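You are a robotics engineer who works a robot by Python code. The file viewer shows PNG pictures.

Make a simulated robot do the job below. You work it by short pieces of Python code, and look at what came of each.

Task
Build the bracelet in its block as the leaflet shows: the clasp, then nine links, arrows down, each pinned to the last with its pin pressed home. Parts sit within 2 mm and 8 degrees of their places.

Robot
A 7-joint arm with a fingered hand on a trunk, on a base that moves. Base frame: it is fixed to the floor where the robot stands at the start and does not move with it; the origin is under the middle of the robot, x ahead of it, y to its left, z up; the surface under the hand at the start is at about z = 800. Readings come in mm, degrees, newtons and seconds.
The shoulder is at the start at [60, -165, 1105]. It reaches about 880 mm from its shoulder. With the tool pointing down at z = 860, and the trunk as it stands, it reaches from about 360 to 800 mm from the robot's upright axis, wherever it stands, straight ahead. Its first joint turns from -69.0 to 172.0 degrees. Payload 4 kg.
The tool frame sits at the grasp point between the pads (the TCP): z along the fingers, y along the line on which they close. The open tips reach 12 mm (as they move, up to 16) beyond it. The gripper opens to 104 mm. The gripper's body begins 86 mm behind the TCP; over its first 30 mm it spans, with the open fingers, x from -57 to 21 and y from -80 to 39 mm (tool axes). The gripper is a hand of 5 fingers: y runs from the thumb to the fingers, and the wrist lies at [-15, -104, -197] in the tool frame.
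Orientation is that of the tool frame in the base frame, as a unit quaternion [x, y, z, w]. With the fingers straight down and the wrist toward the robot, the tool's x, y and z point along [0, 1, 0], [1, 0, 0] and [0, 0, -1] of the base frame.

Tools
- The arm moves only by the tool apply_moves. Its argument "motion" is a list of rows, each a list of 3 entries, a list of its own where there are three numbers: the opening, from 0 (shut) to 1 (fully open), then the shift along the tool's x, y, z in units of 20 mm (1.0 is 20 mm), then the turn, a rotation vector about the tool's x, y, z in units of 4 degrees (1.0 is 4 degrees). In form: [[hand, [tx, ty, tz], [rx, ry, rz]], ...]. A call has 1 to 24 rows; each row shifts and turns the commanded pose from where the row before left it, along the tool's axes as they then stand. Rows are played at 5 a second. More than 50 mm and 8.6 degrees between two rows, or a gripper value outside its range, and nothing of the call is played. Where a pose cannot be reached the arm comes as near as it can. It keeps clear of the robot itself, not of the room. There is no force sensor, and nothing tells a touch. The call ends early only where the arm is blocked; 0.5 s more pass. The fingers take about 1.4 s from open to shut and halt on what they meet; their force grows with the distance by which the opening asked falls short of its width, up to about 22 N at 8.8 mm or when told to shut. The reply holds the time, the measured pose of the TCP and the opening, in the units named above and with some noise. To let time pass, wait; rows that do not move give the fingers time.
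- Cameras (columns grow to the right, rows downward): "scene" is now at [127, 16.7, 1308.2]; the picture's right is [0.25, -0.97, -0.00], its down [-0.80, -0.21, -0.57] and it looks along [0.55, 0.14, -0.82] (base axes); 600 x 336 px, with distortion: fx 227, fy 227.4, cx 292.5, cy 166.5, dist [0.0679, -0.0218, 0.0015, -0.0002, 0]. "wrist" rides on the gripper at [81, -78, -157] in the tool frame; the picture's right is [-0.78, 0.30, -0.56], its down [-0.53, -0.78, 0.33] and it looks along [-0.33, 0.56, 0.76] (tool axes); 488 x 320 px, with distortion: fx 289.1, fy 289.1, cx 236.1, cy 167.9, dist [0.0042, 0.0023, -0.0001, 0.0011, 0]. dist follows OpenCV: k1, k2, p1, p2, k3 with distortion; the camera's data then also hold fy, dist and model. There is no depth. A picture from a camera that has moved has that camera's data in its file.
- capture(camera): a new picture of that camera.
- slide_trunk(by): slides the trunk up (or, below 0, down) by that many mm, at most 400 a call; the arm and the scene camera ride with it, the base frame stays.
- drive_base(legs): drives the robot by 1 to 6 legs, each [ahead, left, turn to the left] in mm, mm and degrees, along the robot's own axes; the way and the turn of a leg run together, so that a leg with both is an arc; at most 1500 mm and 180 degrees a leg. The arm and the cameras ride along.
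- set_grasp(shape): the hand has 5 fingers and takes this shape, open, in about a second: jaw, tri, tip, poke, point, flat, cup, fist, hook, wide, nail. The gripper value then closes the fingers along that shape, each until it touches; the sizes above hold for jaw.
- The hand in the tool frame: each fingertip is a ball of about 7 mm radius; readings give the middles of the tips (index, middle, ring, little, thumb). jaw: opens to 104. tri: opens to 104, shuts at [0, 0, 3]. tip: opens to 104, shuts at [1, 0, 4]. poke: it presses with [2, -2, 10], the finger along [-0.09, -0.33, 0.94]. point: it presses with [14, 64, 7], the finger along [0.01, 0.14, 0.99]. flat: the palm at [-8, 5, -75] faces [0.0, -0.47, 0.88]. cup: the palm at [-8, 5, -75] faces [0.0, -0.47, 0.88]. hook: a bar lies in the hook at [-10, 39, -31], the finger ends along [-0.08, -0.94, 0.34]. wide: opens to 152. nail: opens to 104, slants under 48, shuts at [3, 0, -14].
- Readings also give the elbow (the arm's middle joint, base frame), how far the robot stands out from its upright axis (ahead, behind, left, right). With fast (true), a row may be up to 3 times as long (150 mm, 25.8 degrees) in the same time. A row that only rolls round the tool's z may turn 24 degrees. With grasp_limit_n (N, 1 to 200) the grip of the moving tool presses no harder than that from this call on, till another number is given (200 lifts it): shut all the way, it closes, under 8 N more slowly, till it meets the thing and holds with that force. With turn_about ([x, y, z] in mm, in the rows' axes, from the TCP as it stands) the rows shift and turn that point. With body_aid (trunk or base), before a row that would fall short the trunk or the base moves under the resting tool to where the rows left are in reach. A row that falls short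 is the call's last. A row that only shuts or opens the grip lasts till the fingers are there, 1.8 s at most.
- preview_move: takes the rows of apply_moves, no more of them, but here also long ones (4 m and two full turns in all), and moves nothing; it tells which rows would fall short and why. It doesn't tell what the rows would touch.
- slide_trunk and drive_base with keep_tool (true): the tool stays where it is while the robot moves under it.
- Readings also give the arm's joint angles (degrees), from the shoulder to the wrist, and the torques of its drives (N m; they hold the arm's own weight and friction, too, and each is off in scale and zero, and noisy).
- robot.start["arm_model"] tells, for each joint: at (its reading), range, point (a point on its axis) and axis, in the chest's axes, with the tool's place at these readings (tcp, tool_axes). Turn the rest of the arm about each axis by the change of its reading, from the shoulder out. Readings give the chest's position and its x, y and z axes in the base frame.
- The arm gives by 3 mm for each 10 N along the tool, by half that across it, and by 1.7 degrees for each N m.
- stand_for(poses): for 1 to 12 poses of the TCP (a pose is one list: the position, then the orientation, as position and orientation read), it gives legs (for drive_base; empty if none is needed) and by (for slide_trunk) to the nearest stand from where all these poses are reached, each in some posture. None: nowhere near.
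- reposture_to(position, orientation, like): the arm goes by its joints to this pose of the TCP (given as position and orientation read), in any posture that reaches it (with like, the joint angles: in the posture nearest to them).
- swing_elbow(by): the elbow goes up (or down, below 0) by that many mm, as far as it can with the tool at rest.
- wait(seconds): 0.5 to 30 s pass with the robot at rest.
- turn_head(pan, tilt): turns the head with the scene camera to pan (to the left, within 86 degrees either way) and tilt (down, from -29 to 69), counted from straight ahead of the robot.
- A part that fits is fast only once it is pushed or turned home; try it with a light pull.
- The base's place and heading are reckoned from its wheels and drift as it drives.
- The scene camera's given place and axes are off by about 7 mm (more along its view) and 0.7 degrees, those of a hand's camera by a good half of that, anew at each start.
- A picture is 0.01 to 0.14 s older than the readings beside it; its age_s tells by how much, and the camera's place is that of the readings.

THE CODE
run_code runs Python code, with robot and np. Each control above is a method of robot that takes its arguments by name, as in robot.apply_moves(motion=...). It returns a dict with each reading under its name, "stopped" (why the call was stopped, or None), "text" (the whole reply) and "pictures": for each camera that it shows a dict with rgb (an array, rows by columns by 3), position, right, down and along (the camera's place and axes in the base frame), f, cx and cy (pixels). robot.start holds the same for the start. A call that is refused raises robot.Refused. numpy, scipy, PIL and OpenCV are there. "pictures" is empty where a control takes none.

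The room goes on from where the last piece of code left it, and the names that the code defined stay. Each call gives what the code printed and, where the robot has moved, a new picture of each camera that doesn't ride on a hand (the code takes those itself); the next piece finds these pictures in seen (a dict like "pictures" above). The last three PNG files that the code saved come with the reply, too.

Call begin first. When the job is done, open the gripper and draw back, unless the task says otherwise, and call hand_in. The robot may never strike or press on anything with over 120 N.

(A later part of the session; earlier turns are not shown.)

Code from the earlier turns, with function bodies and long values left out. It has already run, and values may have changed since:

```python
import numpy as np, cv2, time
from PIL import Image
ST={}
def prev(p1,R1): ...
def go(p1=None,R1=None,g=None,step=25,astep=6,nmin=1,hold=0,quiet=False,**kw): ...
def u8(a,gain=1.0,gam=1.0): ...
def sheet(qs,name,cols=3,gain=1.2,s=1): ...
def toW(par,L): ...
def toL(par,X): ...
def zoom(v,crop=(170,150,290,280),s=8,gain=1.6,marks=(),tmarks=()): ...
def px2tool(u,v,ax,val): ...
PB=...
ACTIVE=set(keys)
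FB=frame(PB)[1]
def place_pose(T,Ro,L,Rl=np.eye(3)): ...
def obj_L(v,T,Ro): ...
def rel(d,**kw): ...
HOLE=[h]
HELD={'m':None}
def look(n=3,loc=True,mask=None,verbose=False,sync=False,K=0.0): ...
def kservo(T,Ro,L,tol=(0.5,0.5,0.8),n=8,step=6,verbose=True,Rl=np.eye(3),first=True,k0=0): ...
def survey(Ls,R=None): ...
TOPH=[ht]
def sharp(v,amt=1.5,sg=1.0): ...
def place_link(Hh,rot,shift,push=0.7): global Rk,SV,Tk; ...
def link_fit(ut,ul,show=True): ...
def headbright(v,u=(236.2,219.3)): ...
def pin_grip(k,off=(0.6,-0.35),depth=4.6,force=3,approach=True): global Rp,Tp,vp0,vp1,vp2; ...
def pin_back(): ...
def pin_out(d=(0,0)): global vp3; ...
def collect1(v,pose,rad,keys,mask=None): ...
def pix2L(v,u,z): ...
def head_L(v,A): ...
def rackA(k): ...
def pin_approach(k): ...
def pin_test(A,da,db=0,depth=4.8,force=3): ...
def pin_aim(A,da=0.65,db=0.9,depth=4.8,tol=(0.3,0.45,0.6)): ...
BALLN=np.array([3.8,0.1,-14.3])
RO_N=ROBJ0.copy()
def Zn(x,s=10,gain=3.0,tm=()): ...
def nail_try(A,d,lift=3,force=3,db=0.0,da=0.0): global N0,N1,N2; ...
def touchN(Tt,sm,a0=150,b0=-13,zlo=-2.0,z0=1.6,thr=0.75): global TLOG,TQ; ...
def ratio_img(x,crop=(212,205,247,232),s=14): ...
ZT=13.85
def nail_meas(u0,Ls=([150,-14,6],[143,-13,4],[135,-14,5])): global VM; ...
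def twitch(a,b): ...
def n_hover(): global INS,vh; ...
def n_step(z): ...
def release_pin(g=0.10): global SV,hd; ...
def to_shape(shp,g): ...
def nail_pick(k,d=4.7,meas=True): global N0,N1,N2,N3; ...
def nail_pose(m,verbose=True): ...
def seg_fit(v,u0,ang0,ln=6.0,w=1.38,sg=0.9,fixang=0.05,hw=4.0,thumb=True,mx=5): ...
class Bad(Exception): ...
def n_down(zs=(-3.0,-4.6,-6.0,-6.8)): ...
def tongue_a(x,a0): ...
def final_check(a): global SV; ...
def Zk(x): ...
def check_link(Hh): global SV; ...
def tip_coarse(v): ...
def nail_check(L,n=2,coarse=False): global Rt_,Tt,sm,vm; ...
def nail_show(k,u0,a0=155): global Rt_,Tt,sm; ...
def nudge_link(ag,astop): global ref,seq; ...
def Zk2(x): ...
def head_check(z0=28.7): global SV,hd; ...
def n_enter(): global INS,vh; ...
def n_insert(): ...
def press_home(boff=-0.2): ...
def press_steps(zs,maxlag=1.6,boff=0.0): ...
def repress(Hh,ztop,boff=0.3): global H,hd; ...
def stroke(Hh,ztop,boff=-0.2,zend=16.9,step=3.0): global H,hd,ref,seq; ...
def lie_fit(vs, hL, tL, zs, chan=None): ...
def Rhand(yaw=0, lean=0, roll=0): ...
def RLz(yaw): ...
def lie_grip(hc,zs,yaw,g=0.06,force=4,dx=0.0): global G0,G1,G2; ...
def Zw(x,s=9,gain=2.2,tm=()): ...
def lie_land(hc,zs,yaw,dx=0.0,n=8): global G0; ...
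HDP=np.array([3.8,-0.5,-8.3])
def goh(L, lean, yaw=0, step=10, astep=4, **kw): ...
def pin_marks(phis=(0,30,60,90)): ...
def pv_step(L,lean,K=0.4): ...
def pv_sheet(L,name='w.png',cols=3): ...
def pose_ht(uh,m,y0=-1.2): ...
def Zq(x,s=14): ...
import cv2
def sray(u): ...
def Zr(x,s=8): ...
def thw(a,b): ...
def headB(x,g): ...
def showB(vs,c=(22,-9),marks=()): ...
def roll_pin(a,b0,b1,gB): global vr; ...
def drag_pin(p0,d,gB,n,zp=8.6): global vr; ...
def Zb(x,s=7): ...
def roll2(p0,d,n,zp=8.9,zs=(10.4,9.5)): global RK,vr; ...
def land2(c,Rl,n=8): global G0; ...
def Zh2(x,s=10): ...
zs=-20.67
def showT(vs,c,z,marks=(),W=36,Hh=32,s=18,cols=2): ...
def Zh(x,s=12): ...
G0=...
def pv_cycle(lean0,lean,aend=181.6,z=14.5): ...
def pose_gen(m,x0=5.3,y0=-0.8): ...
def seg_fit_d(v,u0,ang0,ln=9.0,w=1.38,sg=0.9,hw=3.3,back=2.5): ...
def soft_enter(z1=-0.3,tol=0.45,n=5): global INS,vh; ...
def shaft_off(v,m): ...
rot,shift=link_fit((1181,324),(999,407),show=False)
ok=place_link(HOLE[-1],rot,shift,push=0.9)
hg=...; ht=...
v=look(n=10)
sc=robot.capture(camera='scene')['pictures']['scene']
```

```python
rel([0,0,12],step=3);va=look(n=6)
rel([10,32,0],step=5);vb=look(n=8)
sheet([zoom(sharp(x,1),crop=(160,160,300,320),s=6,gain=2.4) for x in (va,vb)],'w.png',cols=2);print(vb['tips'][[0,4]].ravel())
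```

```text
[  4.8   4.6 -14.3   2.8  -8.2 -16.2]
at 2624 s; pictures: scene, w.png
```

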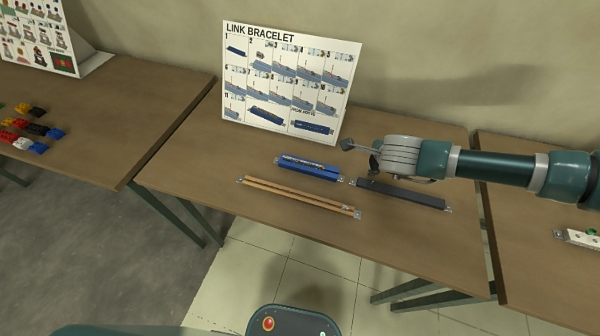

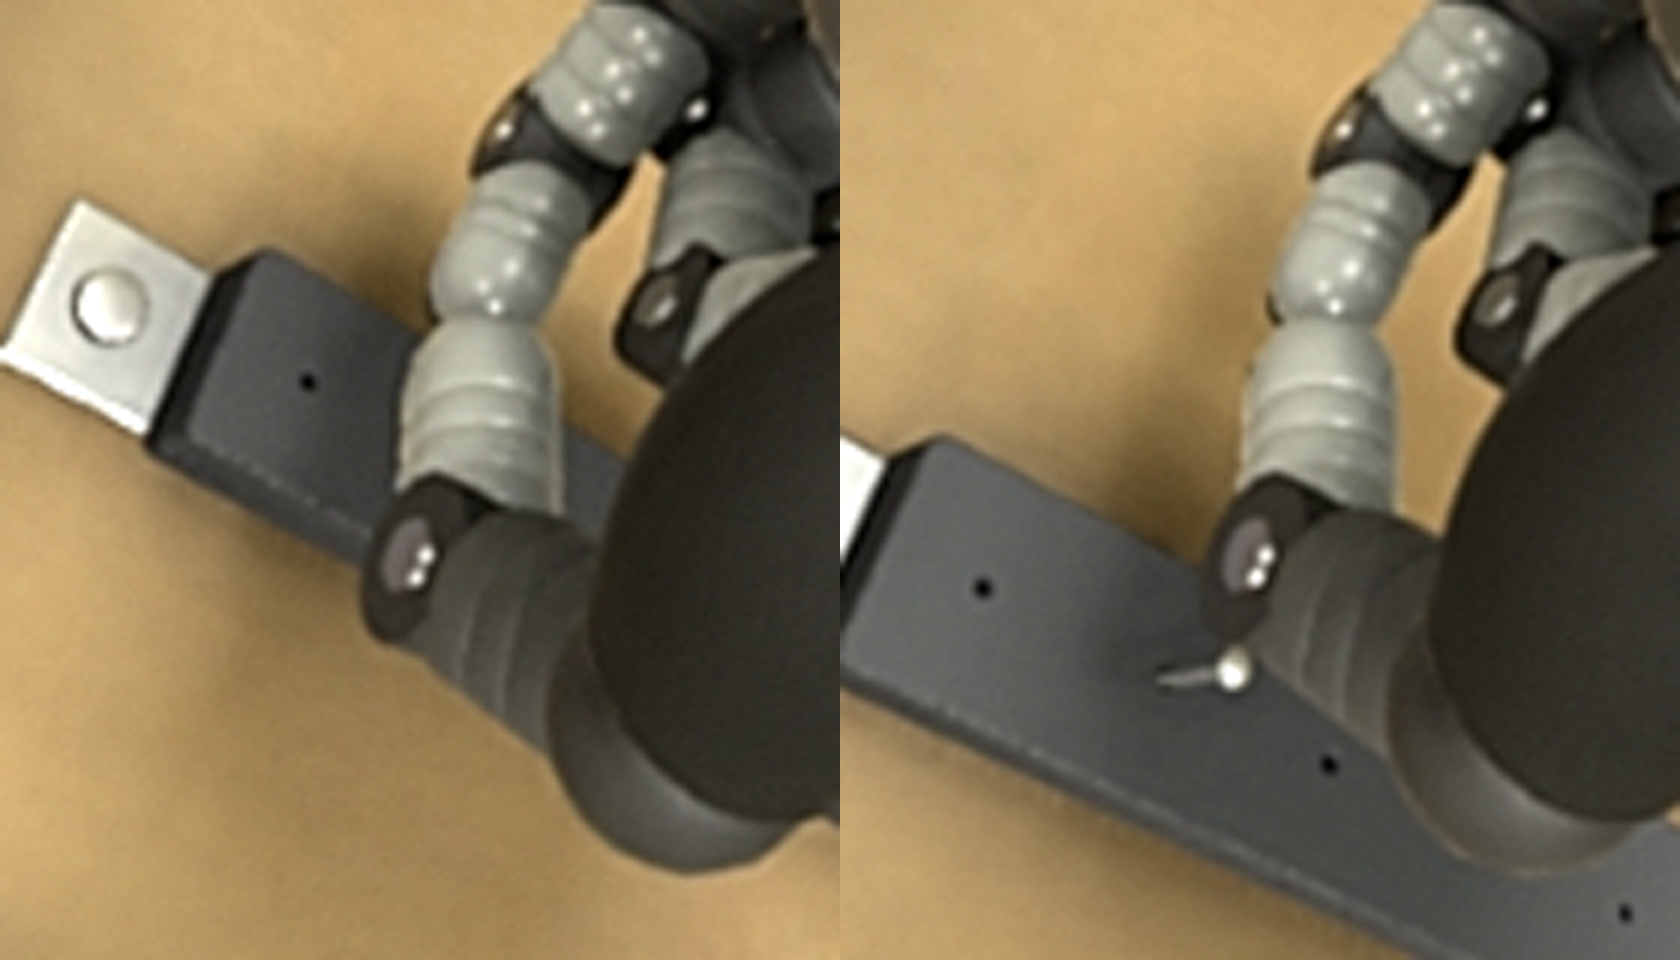

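```python
goh([200,0,42],0,step=10);goh([172,-17,32],0,step=8);vm=look(n=16,K=0.5)
sheet([zoom(sharp(x,1),crop=(212,205,248,237),s=22,gain=2.6,tmarks=[[3.8,0,ZT],[-1,1.5,13]]) for x in (vb,vm)],'w.png',cols=2);print(vm['tips'][[0,4]].ravel())
```

```text
[  4.8   4.6 -14.3   2.8  -8.2 -16.2]
at 2627 s; pictures: scene, w.png
```

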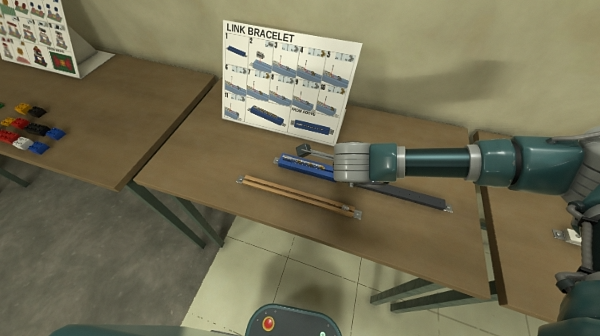

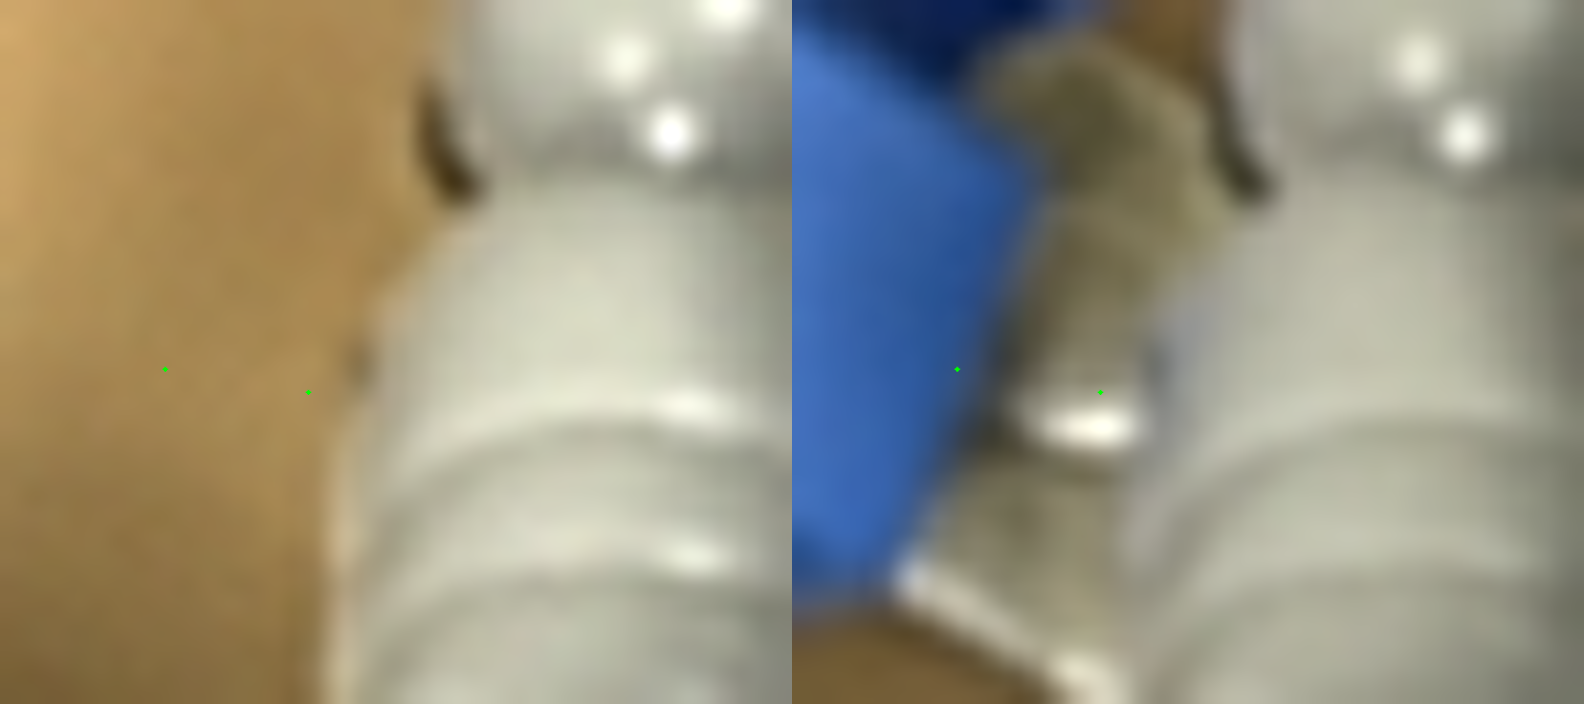

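```python
print(px2tool(228,221,2,12.8).round(1))
goh([222,-9,32],0,step=8);x=look(n=3,K=0.7);goh([222,-9,16],0,step=4);x=look(n=3,K=0.5);goh([224,-9,9.6],0,step=2);x=look(n=4,K=0.5);PV=[x];print(obj_L(x,HDP,RO_N)[0].round(2))
for a in (227,229,230.5,232): pv_step([a,-9,9.6],0,K=0.3)
sheet([zoom(sharp(x,1),crop=(205,203,245,237),s=14,gain=2.8,tmarks=[[3.8,0,ZT]]) for x in PV],'w.png',cols=3)
```

```text
[-2.5  3.3 12.8]
[223.03  -8.03  10.72]
[227, -9, 9.6] 0 [226.61  -9.49   9.85] [16.75, 1.28, 7.36, 1.33] [  4.8   4.6 -14.3   2.8  -8.2 -16.2]
[229, -9, 9.6] 0 [228.73  -8.95   9.02] [16.52, 0.83, 7.16, 1.16] [  4.8   4.6 -14.3   2.8  -8.2 -16.2]
[230.5, -9, 9.6] 0 [229.71  -9.     9.95] [16.69, 0.58, 7.53, 1.26] [  4.8   4.6 -14.3   2.8  -8.2 -16.2]
[232, -9, 9.6] 0 [230.89  -8.79   9.06] [16.36, 1.16, 7.23, 1.46] [  4.8   4.6 -14.3   2.8  -8.2 -16.2]
at 2637 s; pictures: scene, w.png
```

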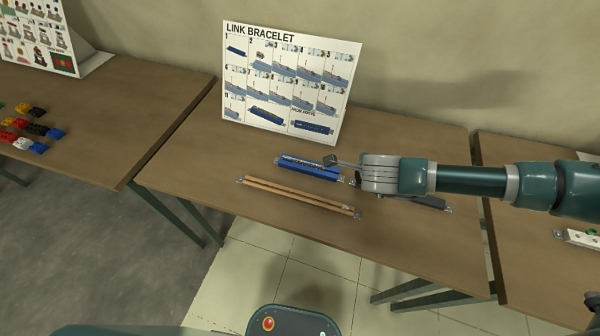

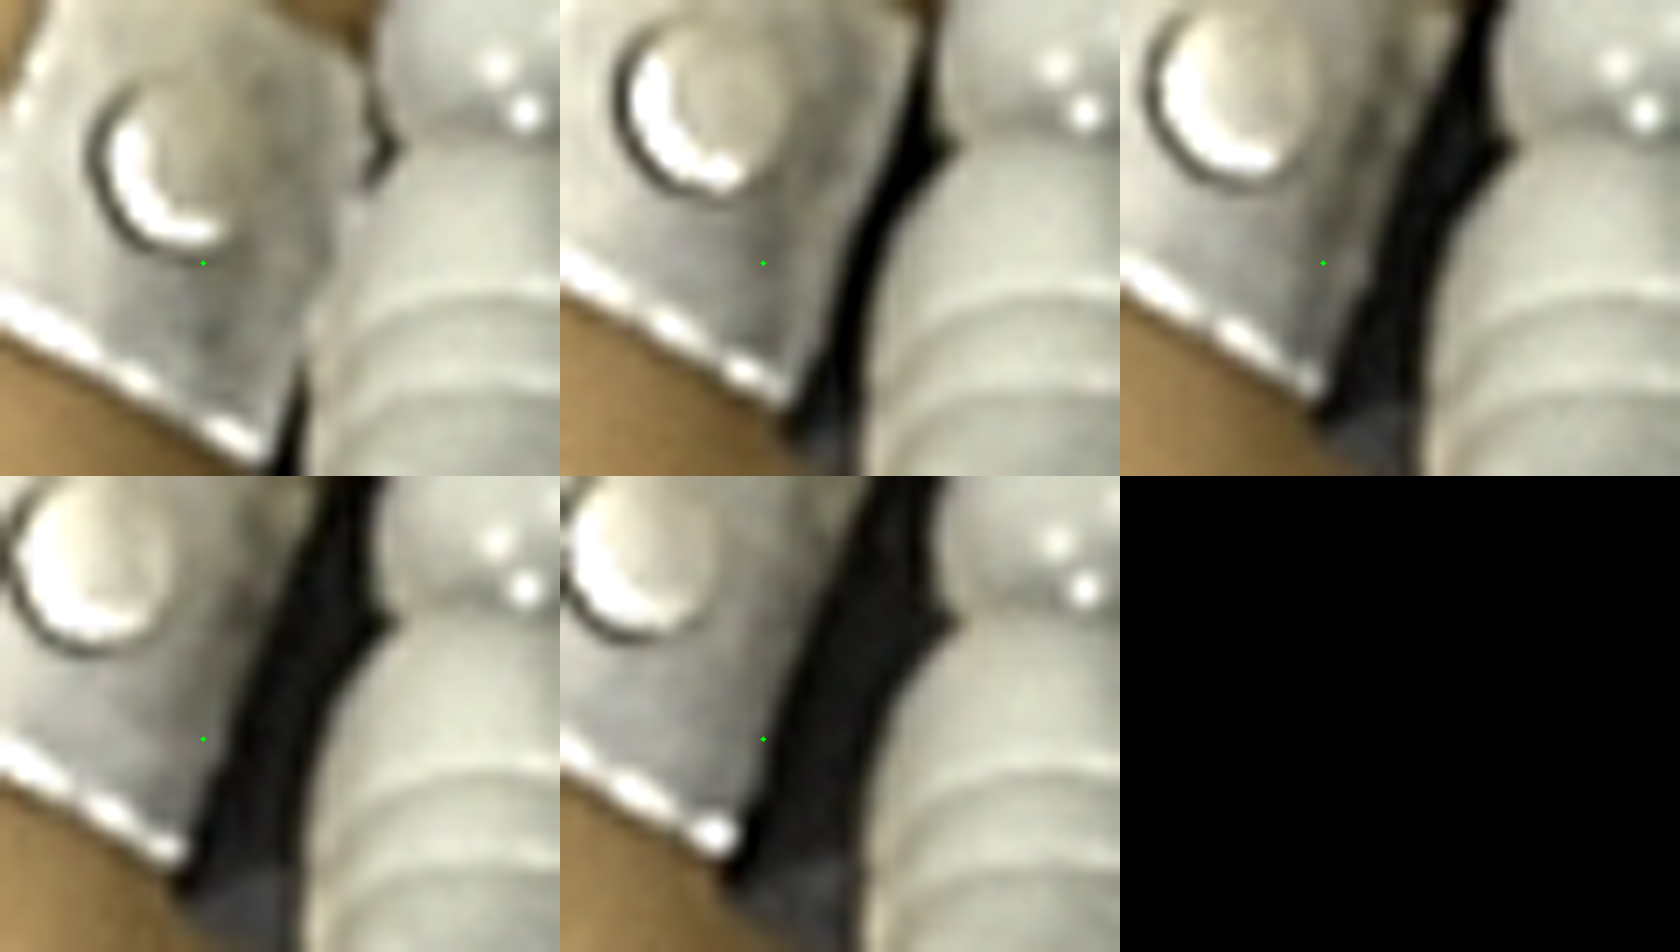

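```python
goh([226,-9,30],0,step=5);goh([250,-20,80],0,step=12)
SW=survey([(290,-40,100),(420,-20,100),(330,70,100),(170,-30,100)])
ims=[cv2.resize(u8(sharp(v,0.6)['rgb'] if isinstance(sharp(v,0.6),dict) else v['rgb'],1.6),None,fx=1.8,fy=1.8,interpolation=cv2.INTER_CUBIC) for v in SW]
sheet(ims,'w.png',cols=2)
```

```text
at 2648 s; pictures: scene, w.png
```

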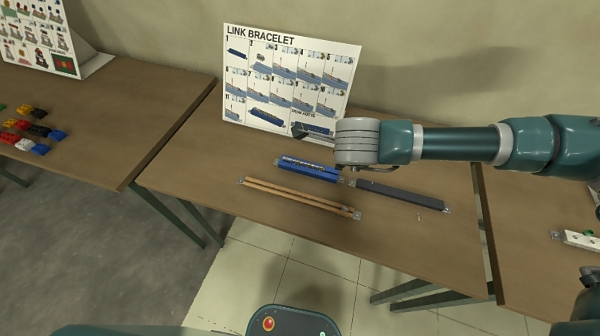

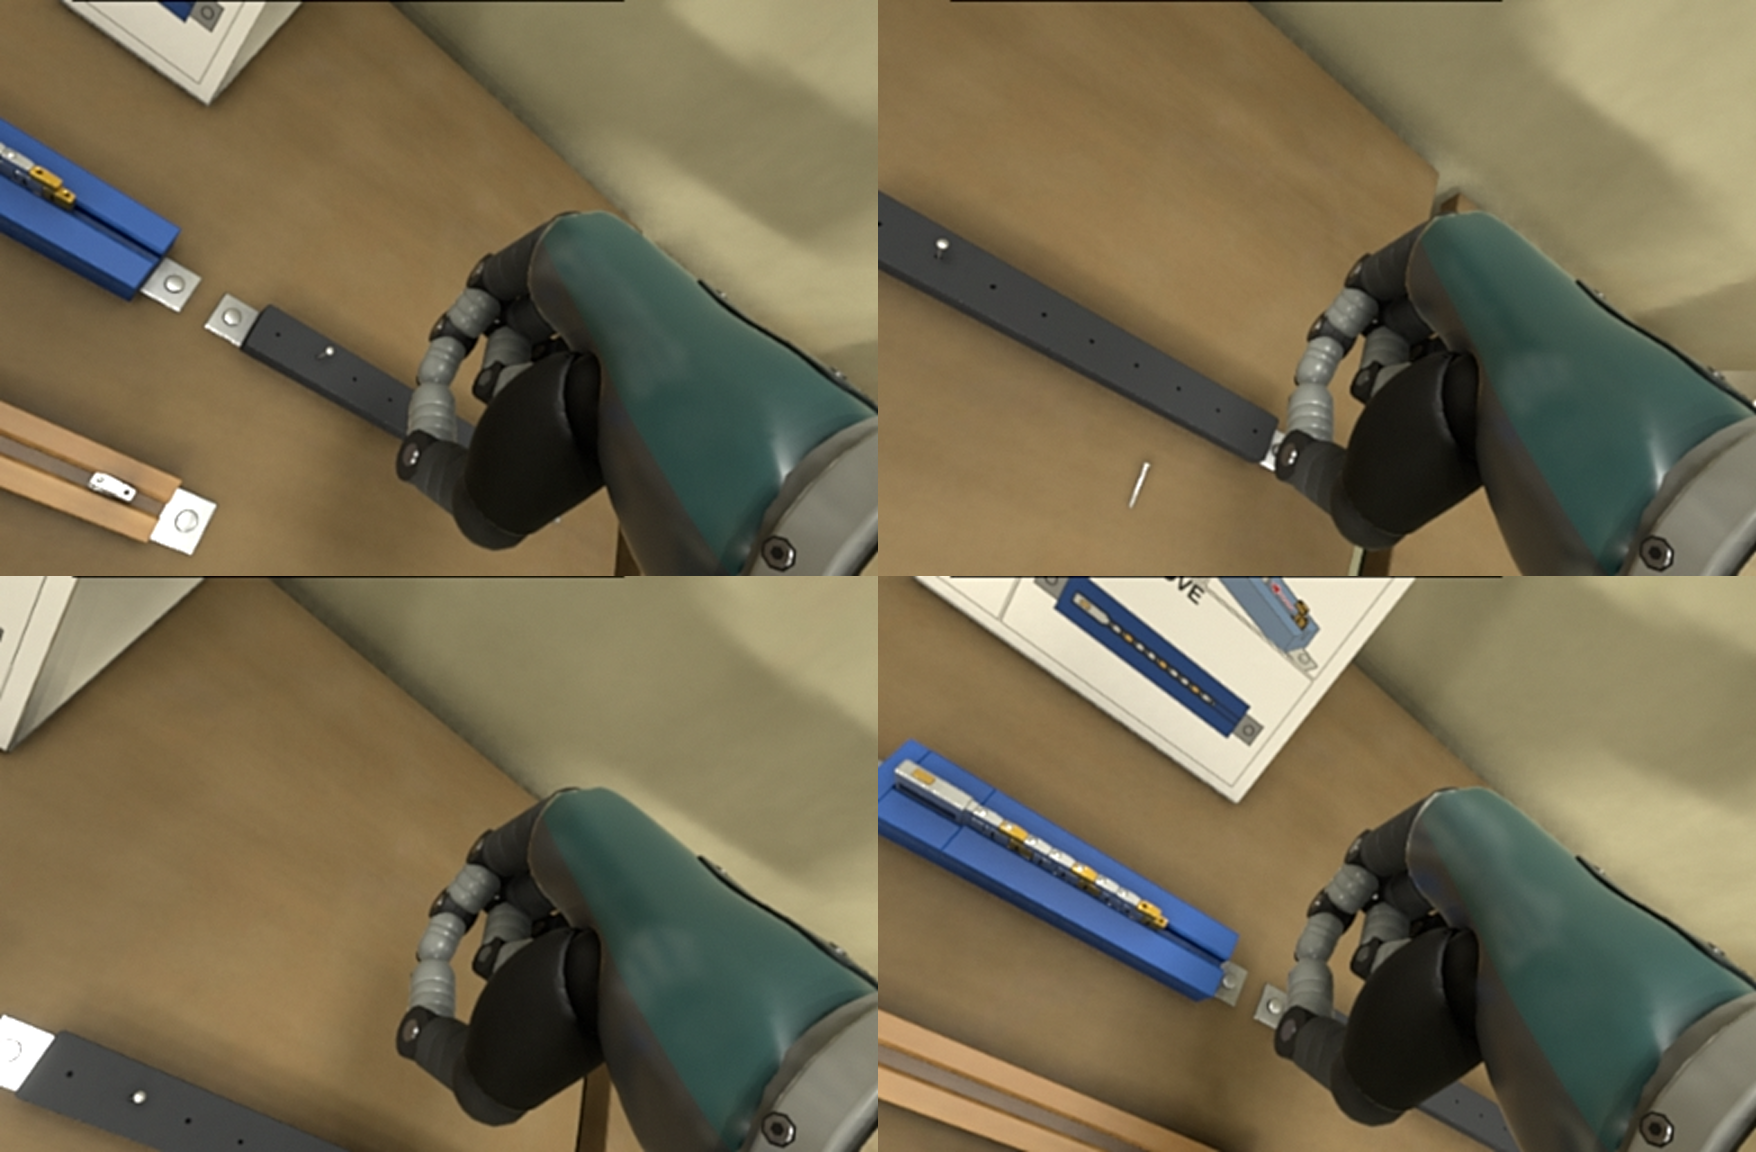

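```python
HELD['m']=None;ACTIVE.add(('rh',0))
hB=pix2L(SW[1],np.array([(1146-878)/1.8-0.5,466/1.8-0.5]),zs+1.9);tB=pix2L(SW[1],np.array([(1131-878)/1.8-0.5,506/1.8-0.5]),zs+1.0);print(hB,tB,np.degrees(np.arctan2(*(tB-hB)[1::-1])))
go(g=0.12,hold=2,quiet=True)
go(toW(PB,[hB[0]+20,hB[1],60]),quiet=True);x1=look(n=8,K=0.7);print(x1['sd'],ST['r']['joint angles'])
for yaw in (-200,-180,-160,-130,-100,-80,10,25,40,60,80):
    P_,R_=place_pose(BALLN,RO_N,[hB[0],hB[1],-13],RLz(yaw));print(yaw,prev(P_,R_).split('\n')[0][:200]) if abs(yaw)<=180 else None
showT([SW[1],x1],(hB[:2]+tB[:2])/2,zs+1.9,marks=(hB,tB))
```

```text
[408.66783233 -41.6062262  -18.77      ] [410.85924983 -61.78942788 -19.67      ] -83.80331031214119
[0.10116006 0.13730823 0.2592905 ] [86.7, 86.2, -111.1, 128.8, -143.0, 54.5, -107.9]
-180 every row is in reach
-160 every row is in reach
-130 every row is in reach
-100 every row is in reach
-80 every row is in reach
10 every row is in reach
25 every row is in reach
40 every row is in reach
60 would fall short: row 8, 9, 10 (row 8: joint 3, 7 at its end (1 is at the shoulder); short by 8.0 mm and 6.0 degrees; another posture of the arm reaches the last pose; with body_aid the robot looks fo
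80 would fall short: row 6, 7, 8, 9, 10 (row 6: joint 3, 7 at its end (1 is at the shoulder); short by 9.0 mm and 8.0 degrees; another posture of the arm reaches the last pose; with body_aid the robot lo
at 2653 s; pictures: scene, w.png
```

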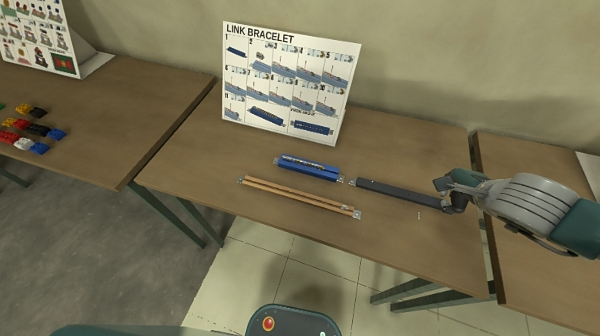

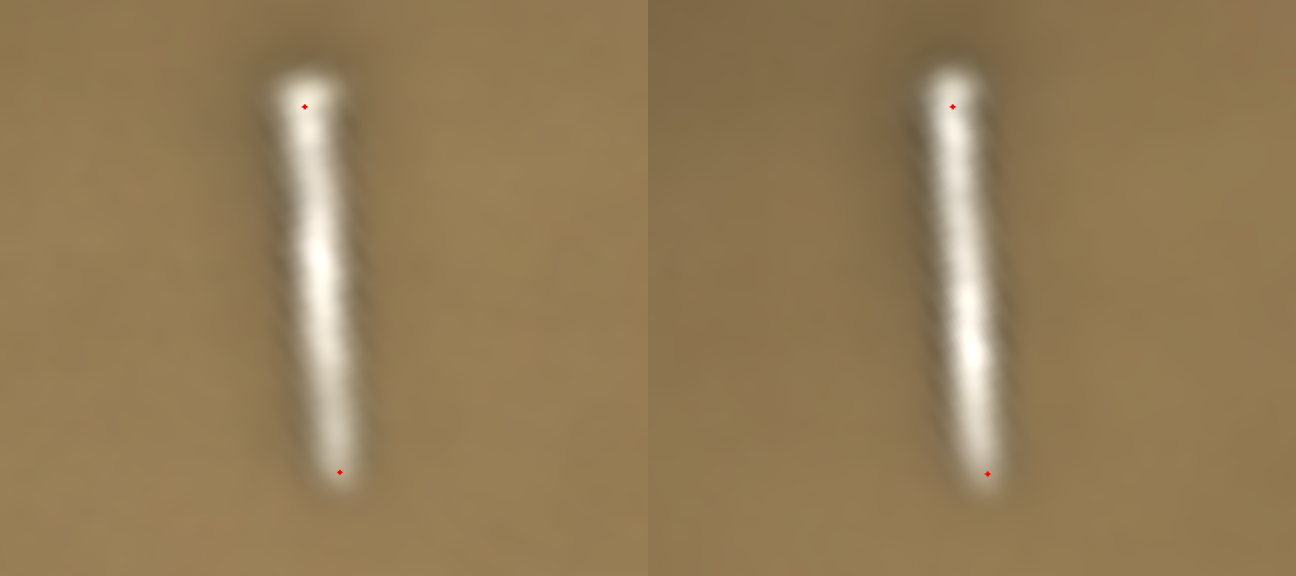

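```python
hc=np.array([408.65,-41.0]);yw=-84.6;Rg=RLz(yw)
P_,R_=place_pose(BALLN,RO_N,[hc[0],hc[1]-5,30],Rg);go(P_,R_,step=12,astep=5,quiet=True);x1=look(n=6,K=0.7)
v=kservo(BALLN,RO_N,[hc[0]+8,hc[1]-16,8],tol=(1.5,1.5,1.5),n=2,step=8,Rl=Rg);x2=look(n=8)
print(ST['r']['joint angles'],x2['sd'])
showT([x1,x2],(409.5,-51),zs+1.9,marks=([hc[0],hc[1],zs+1.9],[410.7,-62.7,zs+1]))
```

```text
servo [[-0.62, -0.56, -1.14]] rot [ -0.3   0.2 -84.5] sd [0.11 0.03 0.22]
[76.1, 57.2, -106.6, 115.3, -124.1, 102.6, -22.0] [0.10909428 0.03382913 0.21867121]
at 2660 s; pictures: scene, w.png
```

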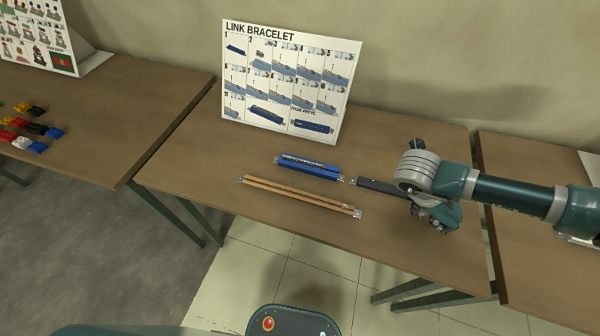

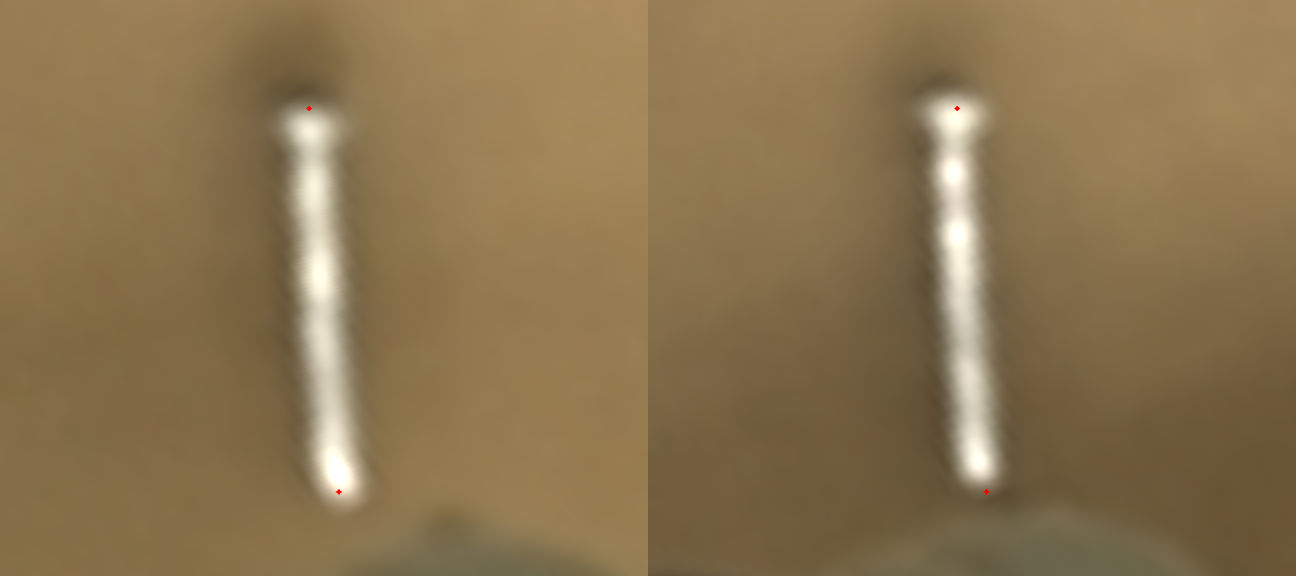

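```python
hc=np.array([408.55,-41.1])
def table_land(hc,yw,dx=0.0,n=6):
    global G0
    Rg=RLz(yw);c=np.array([hc[0],hc[1],zs])+Rg@np.array([dx,0,0.]);HELD['m']=None
    go(g=0.12,hold=1,quiet=True);go(g=0.06,hold=3,quiet=True)
    kservo(BALLN,RO_N,c+[0,0,17],tol=(1,1,1),n=3,step=8,Rl=Rg,verbose=False)
    for i in range(n):
        v=kservo(BALLN,RO_N,c+[0,0,9.6],tol=(0.5,0.5,0.8),n=10,Rl=Rg,first=False,k0=2,verbose=False)
        for z in (7.6,6.8,6.2):
            go(toW(PB,c+[0,0,z])-v['Rt']@BALLN,step=2,quiet=True);G0=look(n=5);e=Rg.T@(obj_L(G0,BALLN,RO_N)[0]-c);print(z,e.round(2),G0['tq'][:4],v['tq'][:4],G0['sd'].round(2))
            if z<7 and e[2]-z>0.5: break
        if abs(e[0])<0.5 and abs(e[1])<0.9: break
    print(G0['tips'][[0,4]].ravel());sheet([Zh(v),Zh(G0)],'w.png',cols=2)
table_land(hc,yw)
```

```text
7.6 [ 0.73 -0.28  7.6 ] [15.29, 2.44, 6.27, 1.31] [15.17, 2.73, 6.34, 1.06] [0.13 0.05 0.21]
6.8 [ 0.41 -0.24  6.83] [14.96, 2.07, 6.35, 1.13] [15.17, 2.73, 6.34, 1.06] [0.13 0.05 0.21]
6.2 [-0.38  0.25  6.14] [14.72, 2.72, 5.9, 1.16] [15.17, 2.73, 6.34, 1.06] [0.13 0.05 0.2 ]
[  2.6  10.9 -13.5   3.2 -11.3 -15.6]
at 2675 s; pictures: scene, w.png
```

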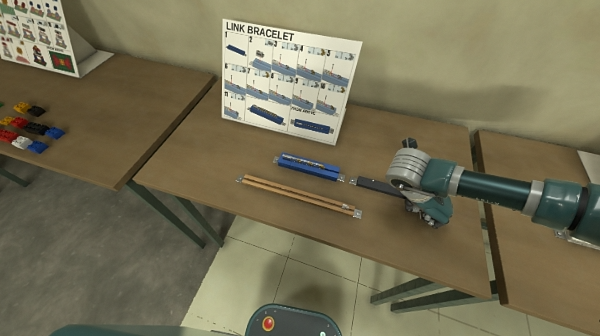

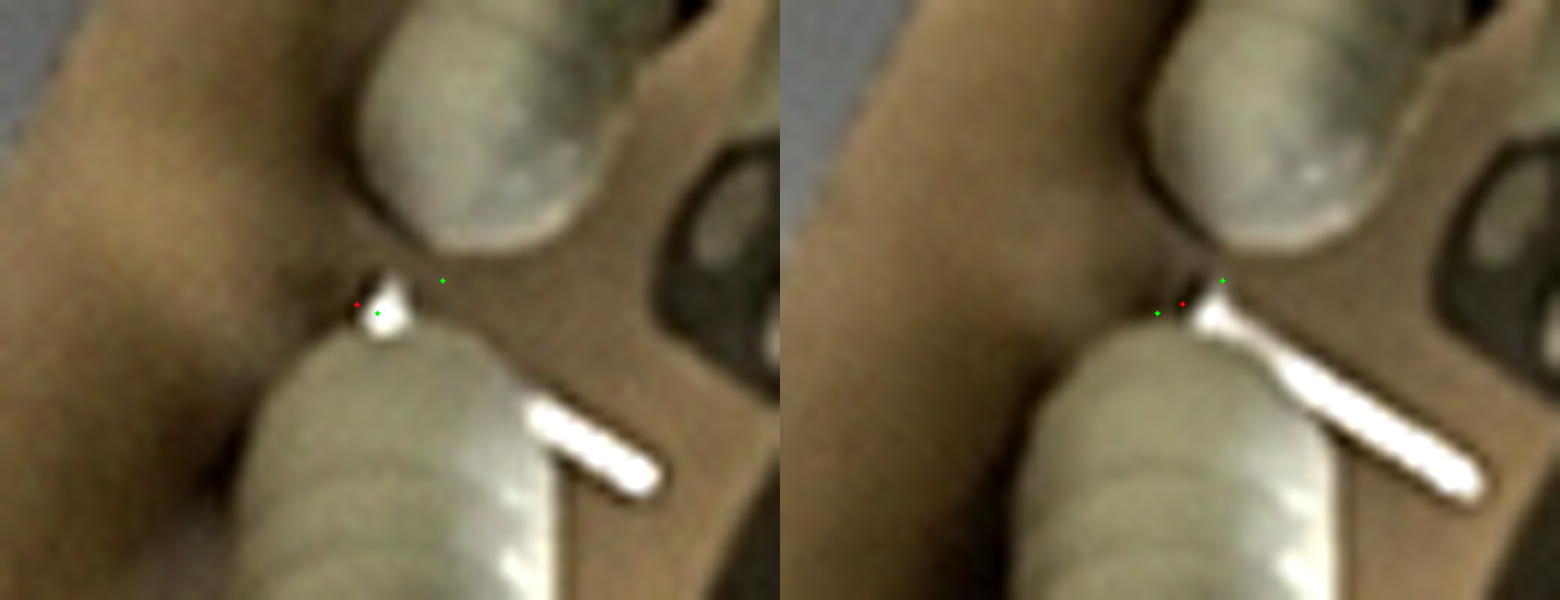

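```python
def hpx(v,u=(240,215.5)):
    im=cv2.GaussianBlur(v['rgb'].astype(np.float32)[...,2],(0,0),1.0);x0,y0=int(u[0])-4,int(u[1])-4;sub=cv2.resize(im[y0:y0+8,x0:x0+9],None,fx=10,fy=10,interpolation=cv2.INTER_CUBIC);k=np.unravel_index(sub.argmax(),sub.shape);return np.array([x0+(k[1]+.5)/10-.5,y0+(k[0]+.5)/10-.5])
print(hpx(G0),G0['dv'].round(2),len(G0['E']),G0['L'].round(2),toL(PB,ST['p']).round(2),x2['dv'].round(2))
TS=[G0]
for i in range(3):
    rel([0,0,-0.7],step=1);x=look(n=5);TS.append(x);print(hpx(x).round(1),(obj_L(x,BALLN,RO_N)[0]-[hc[0],hc[1],zs]).round(2),x['tq'][:4],x['tips'][[0,4]].ravel())
    if G0['tq'][0]-x['tq'][0]>0.9: break
sheet([Zh(x,8) for x in TS[1:]],'w.png',cols=3)
```

```text
[241.15 216.25] [ 0.01  0.02  0.04 -1.79 -0.81 -0.61] 44 [408.98 -44.51 -28.82] [408.92 -42.76 -28.99] [-0.02  0.01 -0.03 -0.32  0.23  0.6 ]
[240.6 216. ] [0.31 0.35 6.26] [14.46, 2.92, 5.69, 1.39] [  3.5  10.2 -13.5   3.2 -11.3 -15.6]
[240.6 215.8] [0.15 0.35 6.4 ] [12.82, 1.39, 5.31, 1.29] [  2.3  10.  -13.6   3.2 -11.3 -15.6]
at 2676 s; pictures: scene, w.png
```

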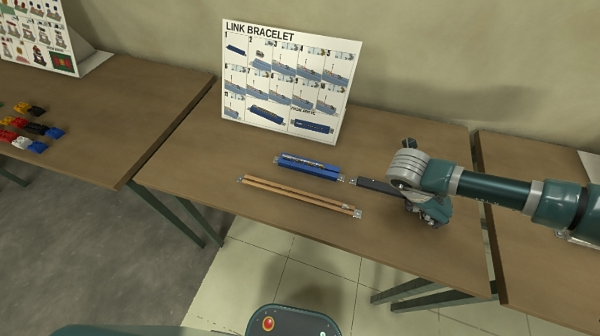

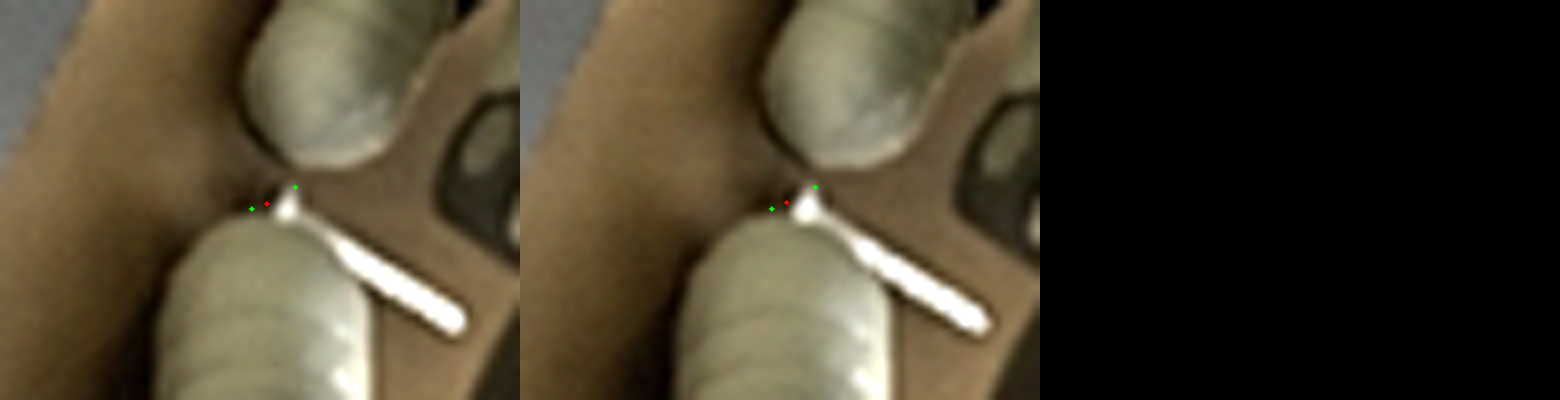

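```python
Th=px2tool(239.8,215.2,2,-8.7);print(Th.round(2))
l=obj_L(TS[-1],BALLN,RO_N)[0];dl=FB.T@TS[-1]['Rt']@(np.array([Th[0]-3.6,Th[1]-0.0,0]));c=np.array([l[0]+dl[0],l[1]+dl[1],zs-1.15]);print(c.round(2))
rel([0,0,3.5],step=2)
for i in range(5):
    v=kservo(BALLN,RO_N,c+[0,0,9.6],tol=(0.5,0.5,0.8),n=10,Rl=Rg,first=False,k0=2,verbose=False)
    for z in (7.5,6.7):
        go(toW(PB,c+[0,0,z])-v['Rt']@BALLN,step=2,quiet=True);G0=look(n=5);e=Rg.T@(obj_L(G0,BALLN,RO_N)[0]-c);print(z,e.round(2),G0['tq'][0],v['tq'][0],hpx(G0,(238,214.5)).round(1))
    if abs(e[0])<0.7 and abs(e[1])<0.9: break
sheet([Zh(v),Zh(G0)],'w.png',cols=2)
```

```text
[ 1.32  1.04 -8.7 ]
[409.95 -42.92 -21.82]
7.5 [-0.36  0.36  7.56] 14.53 15.31 [237.8 216.2]
6.7 [-0.01  0.35  7.55] 13.41 15.31 [237.2 215.4]
at 2684 s; pictures: scene, w.png
```

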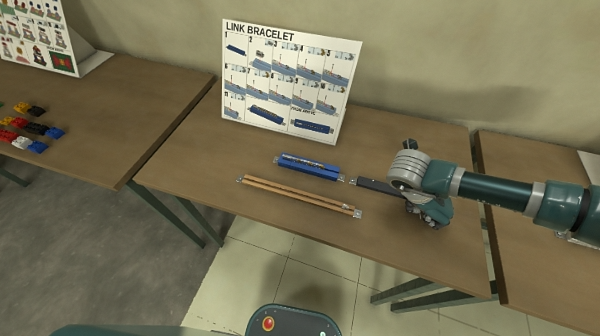

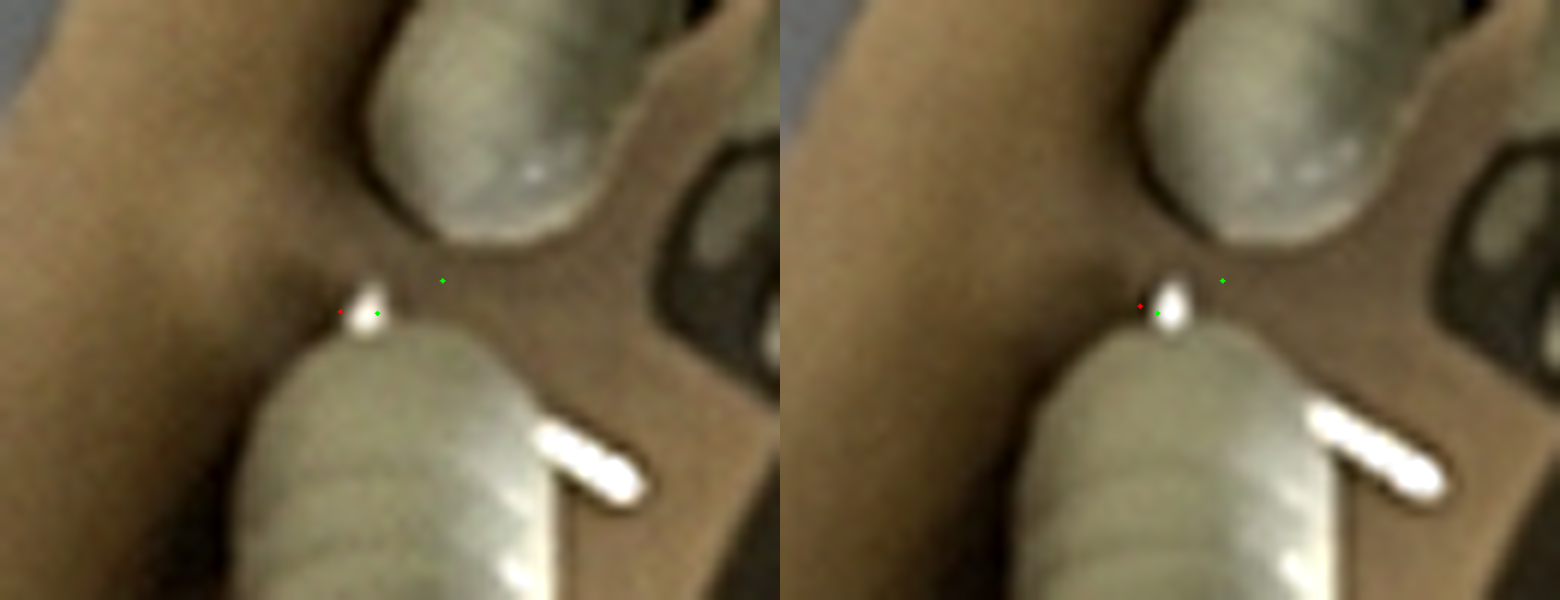

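```python
go(g=0,hold=2,grasp_limit_n=4,quiet=True);G1=look(n=6);print(G1['tips'][[0,4]].ravel(),G1['w'],G1['tq'][0])
rel([0,0,4],step=1);G2=look(n=6)
rel([0,0,6],step=2);G3=look(n=6);print(G3['tips'][[0,4]].ravel())
sheet([Zh(x,9) for x in (G1,G2,G3)],'w.png',cols=3)
for a,yaw in ((330,-170),(290,-170),(290,-155)):
    P_,R_=place_pose(BALLN,RO_N,[a,-55,-12],RLz(yaw));print(a,yaw,prev(P_,R_).split('\n')[0][:200],toL(PB,P_+R_@np.array([-15,-104,-197.])).round())
```

```text
[  3.9   6.2 -13.9   2.   -6.5 -15.6] 0.1 13.75
[  3.9   6.2 -13.9   2.7  -7.8 -14.6]
330 -170 every row is in reach [293.  44. 171.]
290 -170 every row is in reach [253.  44. 171.]
290 -155 every row is in reach [229.  31. 171.]
at 2688 s; pictures: scene, w.png
```

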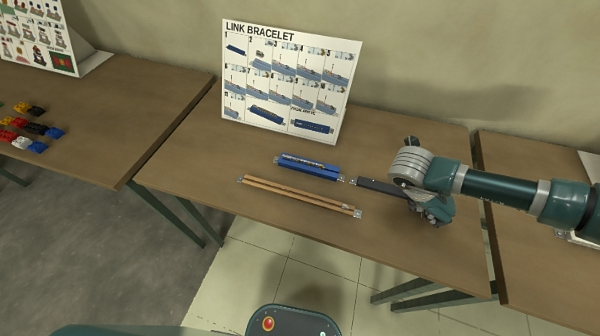

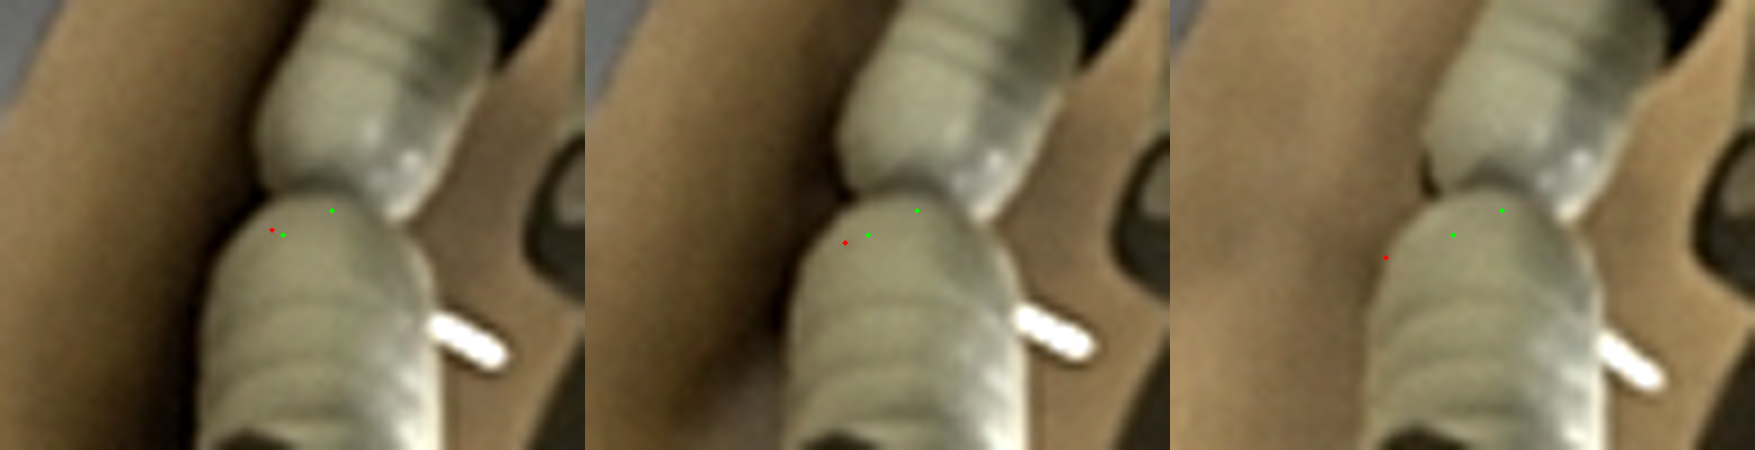

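```python
goh([395,-55,-5],0,yaw=-95,step=5,astep=3)
goh([350,-60,-5],0,yaw=-130,step=6,astep=3);x=look(n=4,K=0.0);print(obj_L(x,HDP,RO_N)[0].round(1),x['sd'].round(2))
goh([315,-58,-5],0,yaw=-165,step=6,astep=3);x1=look(n=6);print(obj_L(x1,HDP,RO_N)[0].round(1),x1['sd'].round(2),x1['dv'].round(1),ST['r']['joint angles'])
sheet([Zh(y,10) for y in (x,x1)],'w.png',cols=2)
```

```text
[349.9 -58.7  -6.2] [0.08 0.08 0.17]
[314.3 -56.   -6.4] [0.06 0.08 0.19] [ 0.  -0.   0.   0.4  1.2 -0.4] [74.2, 40.8, -99.2, 86.0, -77.0, 98.2, 39.9]
at 2696 s; pictures: scene, w.png
```

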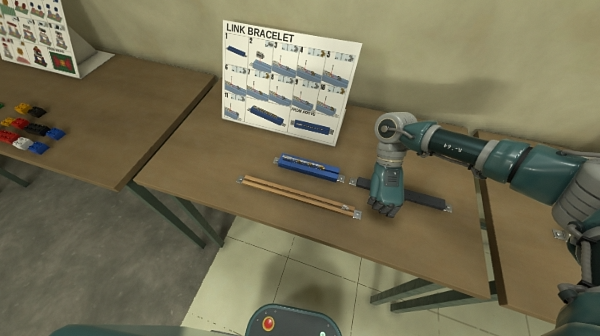

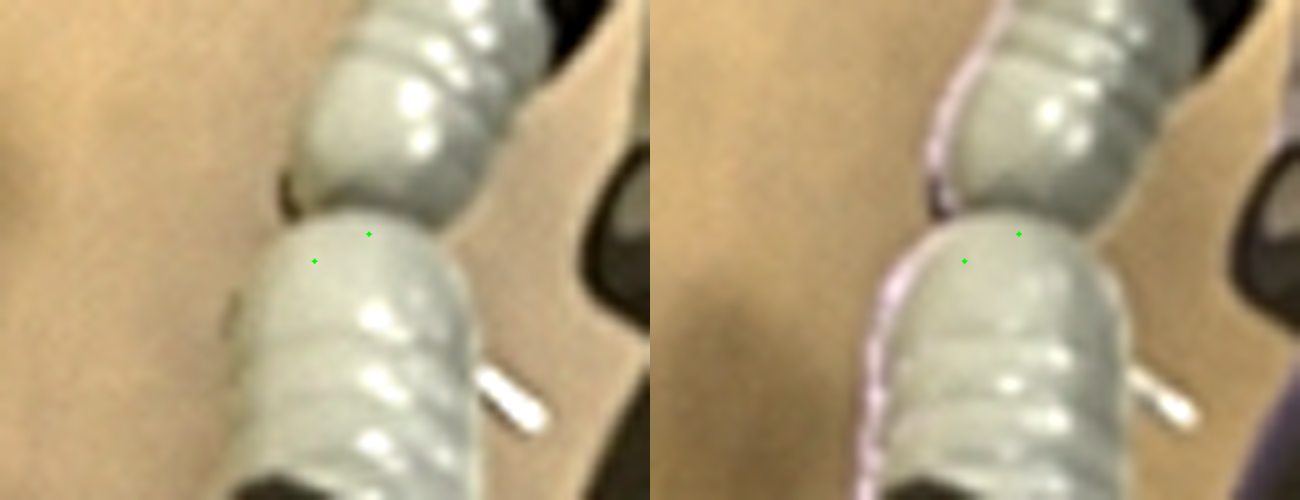

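```python
goh([315,-58,-13],0,yaw=-165,step=3);x0=look(n=4);t0=np.mean([x0['tq'][0],x1['tq'][0]]);print(obj_L(x0,BALLN,RO_N)[0].round(2),x0['tq'][:4])
for i in range(9):
    rel([0,0,-1.5 if i<2 else -0.8],step=1);x=look(n=3);l=obj_L(x,BALLN,RO_N)[0];print((l[2]-zs).round(2),x['tq'][:4])
    if t0-x['tq'][0]>0.9 or l[2]-zs<6.9: break
go(g=0.09,hold=2,quiet=True);xa=look(n=4)
rel([0,0,6],step=2);rel([0,0,22],step=6);xb=look(n=5)
sheet([Zh(y,9) for y in (x,xa)]+[zoom(sharp(xb,1),crop=(180,190,297,280),s=5,gain=3)],'w.png',cols=3)
```

```text
[314.53 -56.08  -7.39] [19.52, 2.45, 7.07, 0.85]
12.34 [19.3, 1.71, 7.01, 0.96]
11.1 [18.93, 1.73, 6.98, 0.88]
9.36 [18.89, 1.87, 6.91, 1.13]
9.36 [18.74, 1.82, 7.07, 1.0]
8.41 [18.72, 2.13, 6.89, 0.89]
7.2 [18.87, 1.69, 7.1, 0.84]
6.74 [18.28, 1.79, 6.23, 0.56]
at 2710 s; pictures: scene, w.png
```

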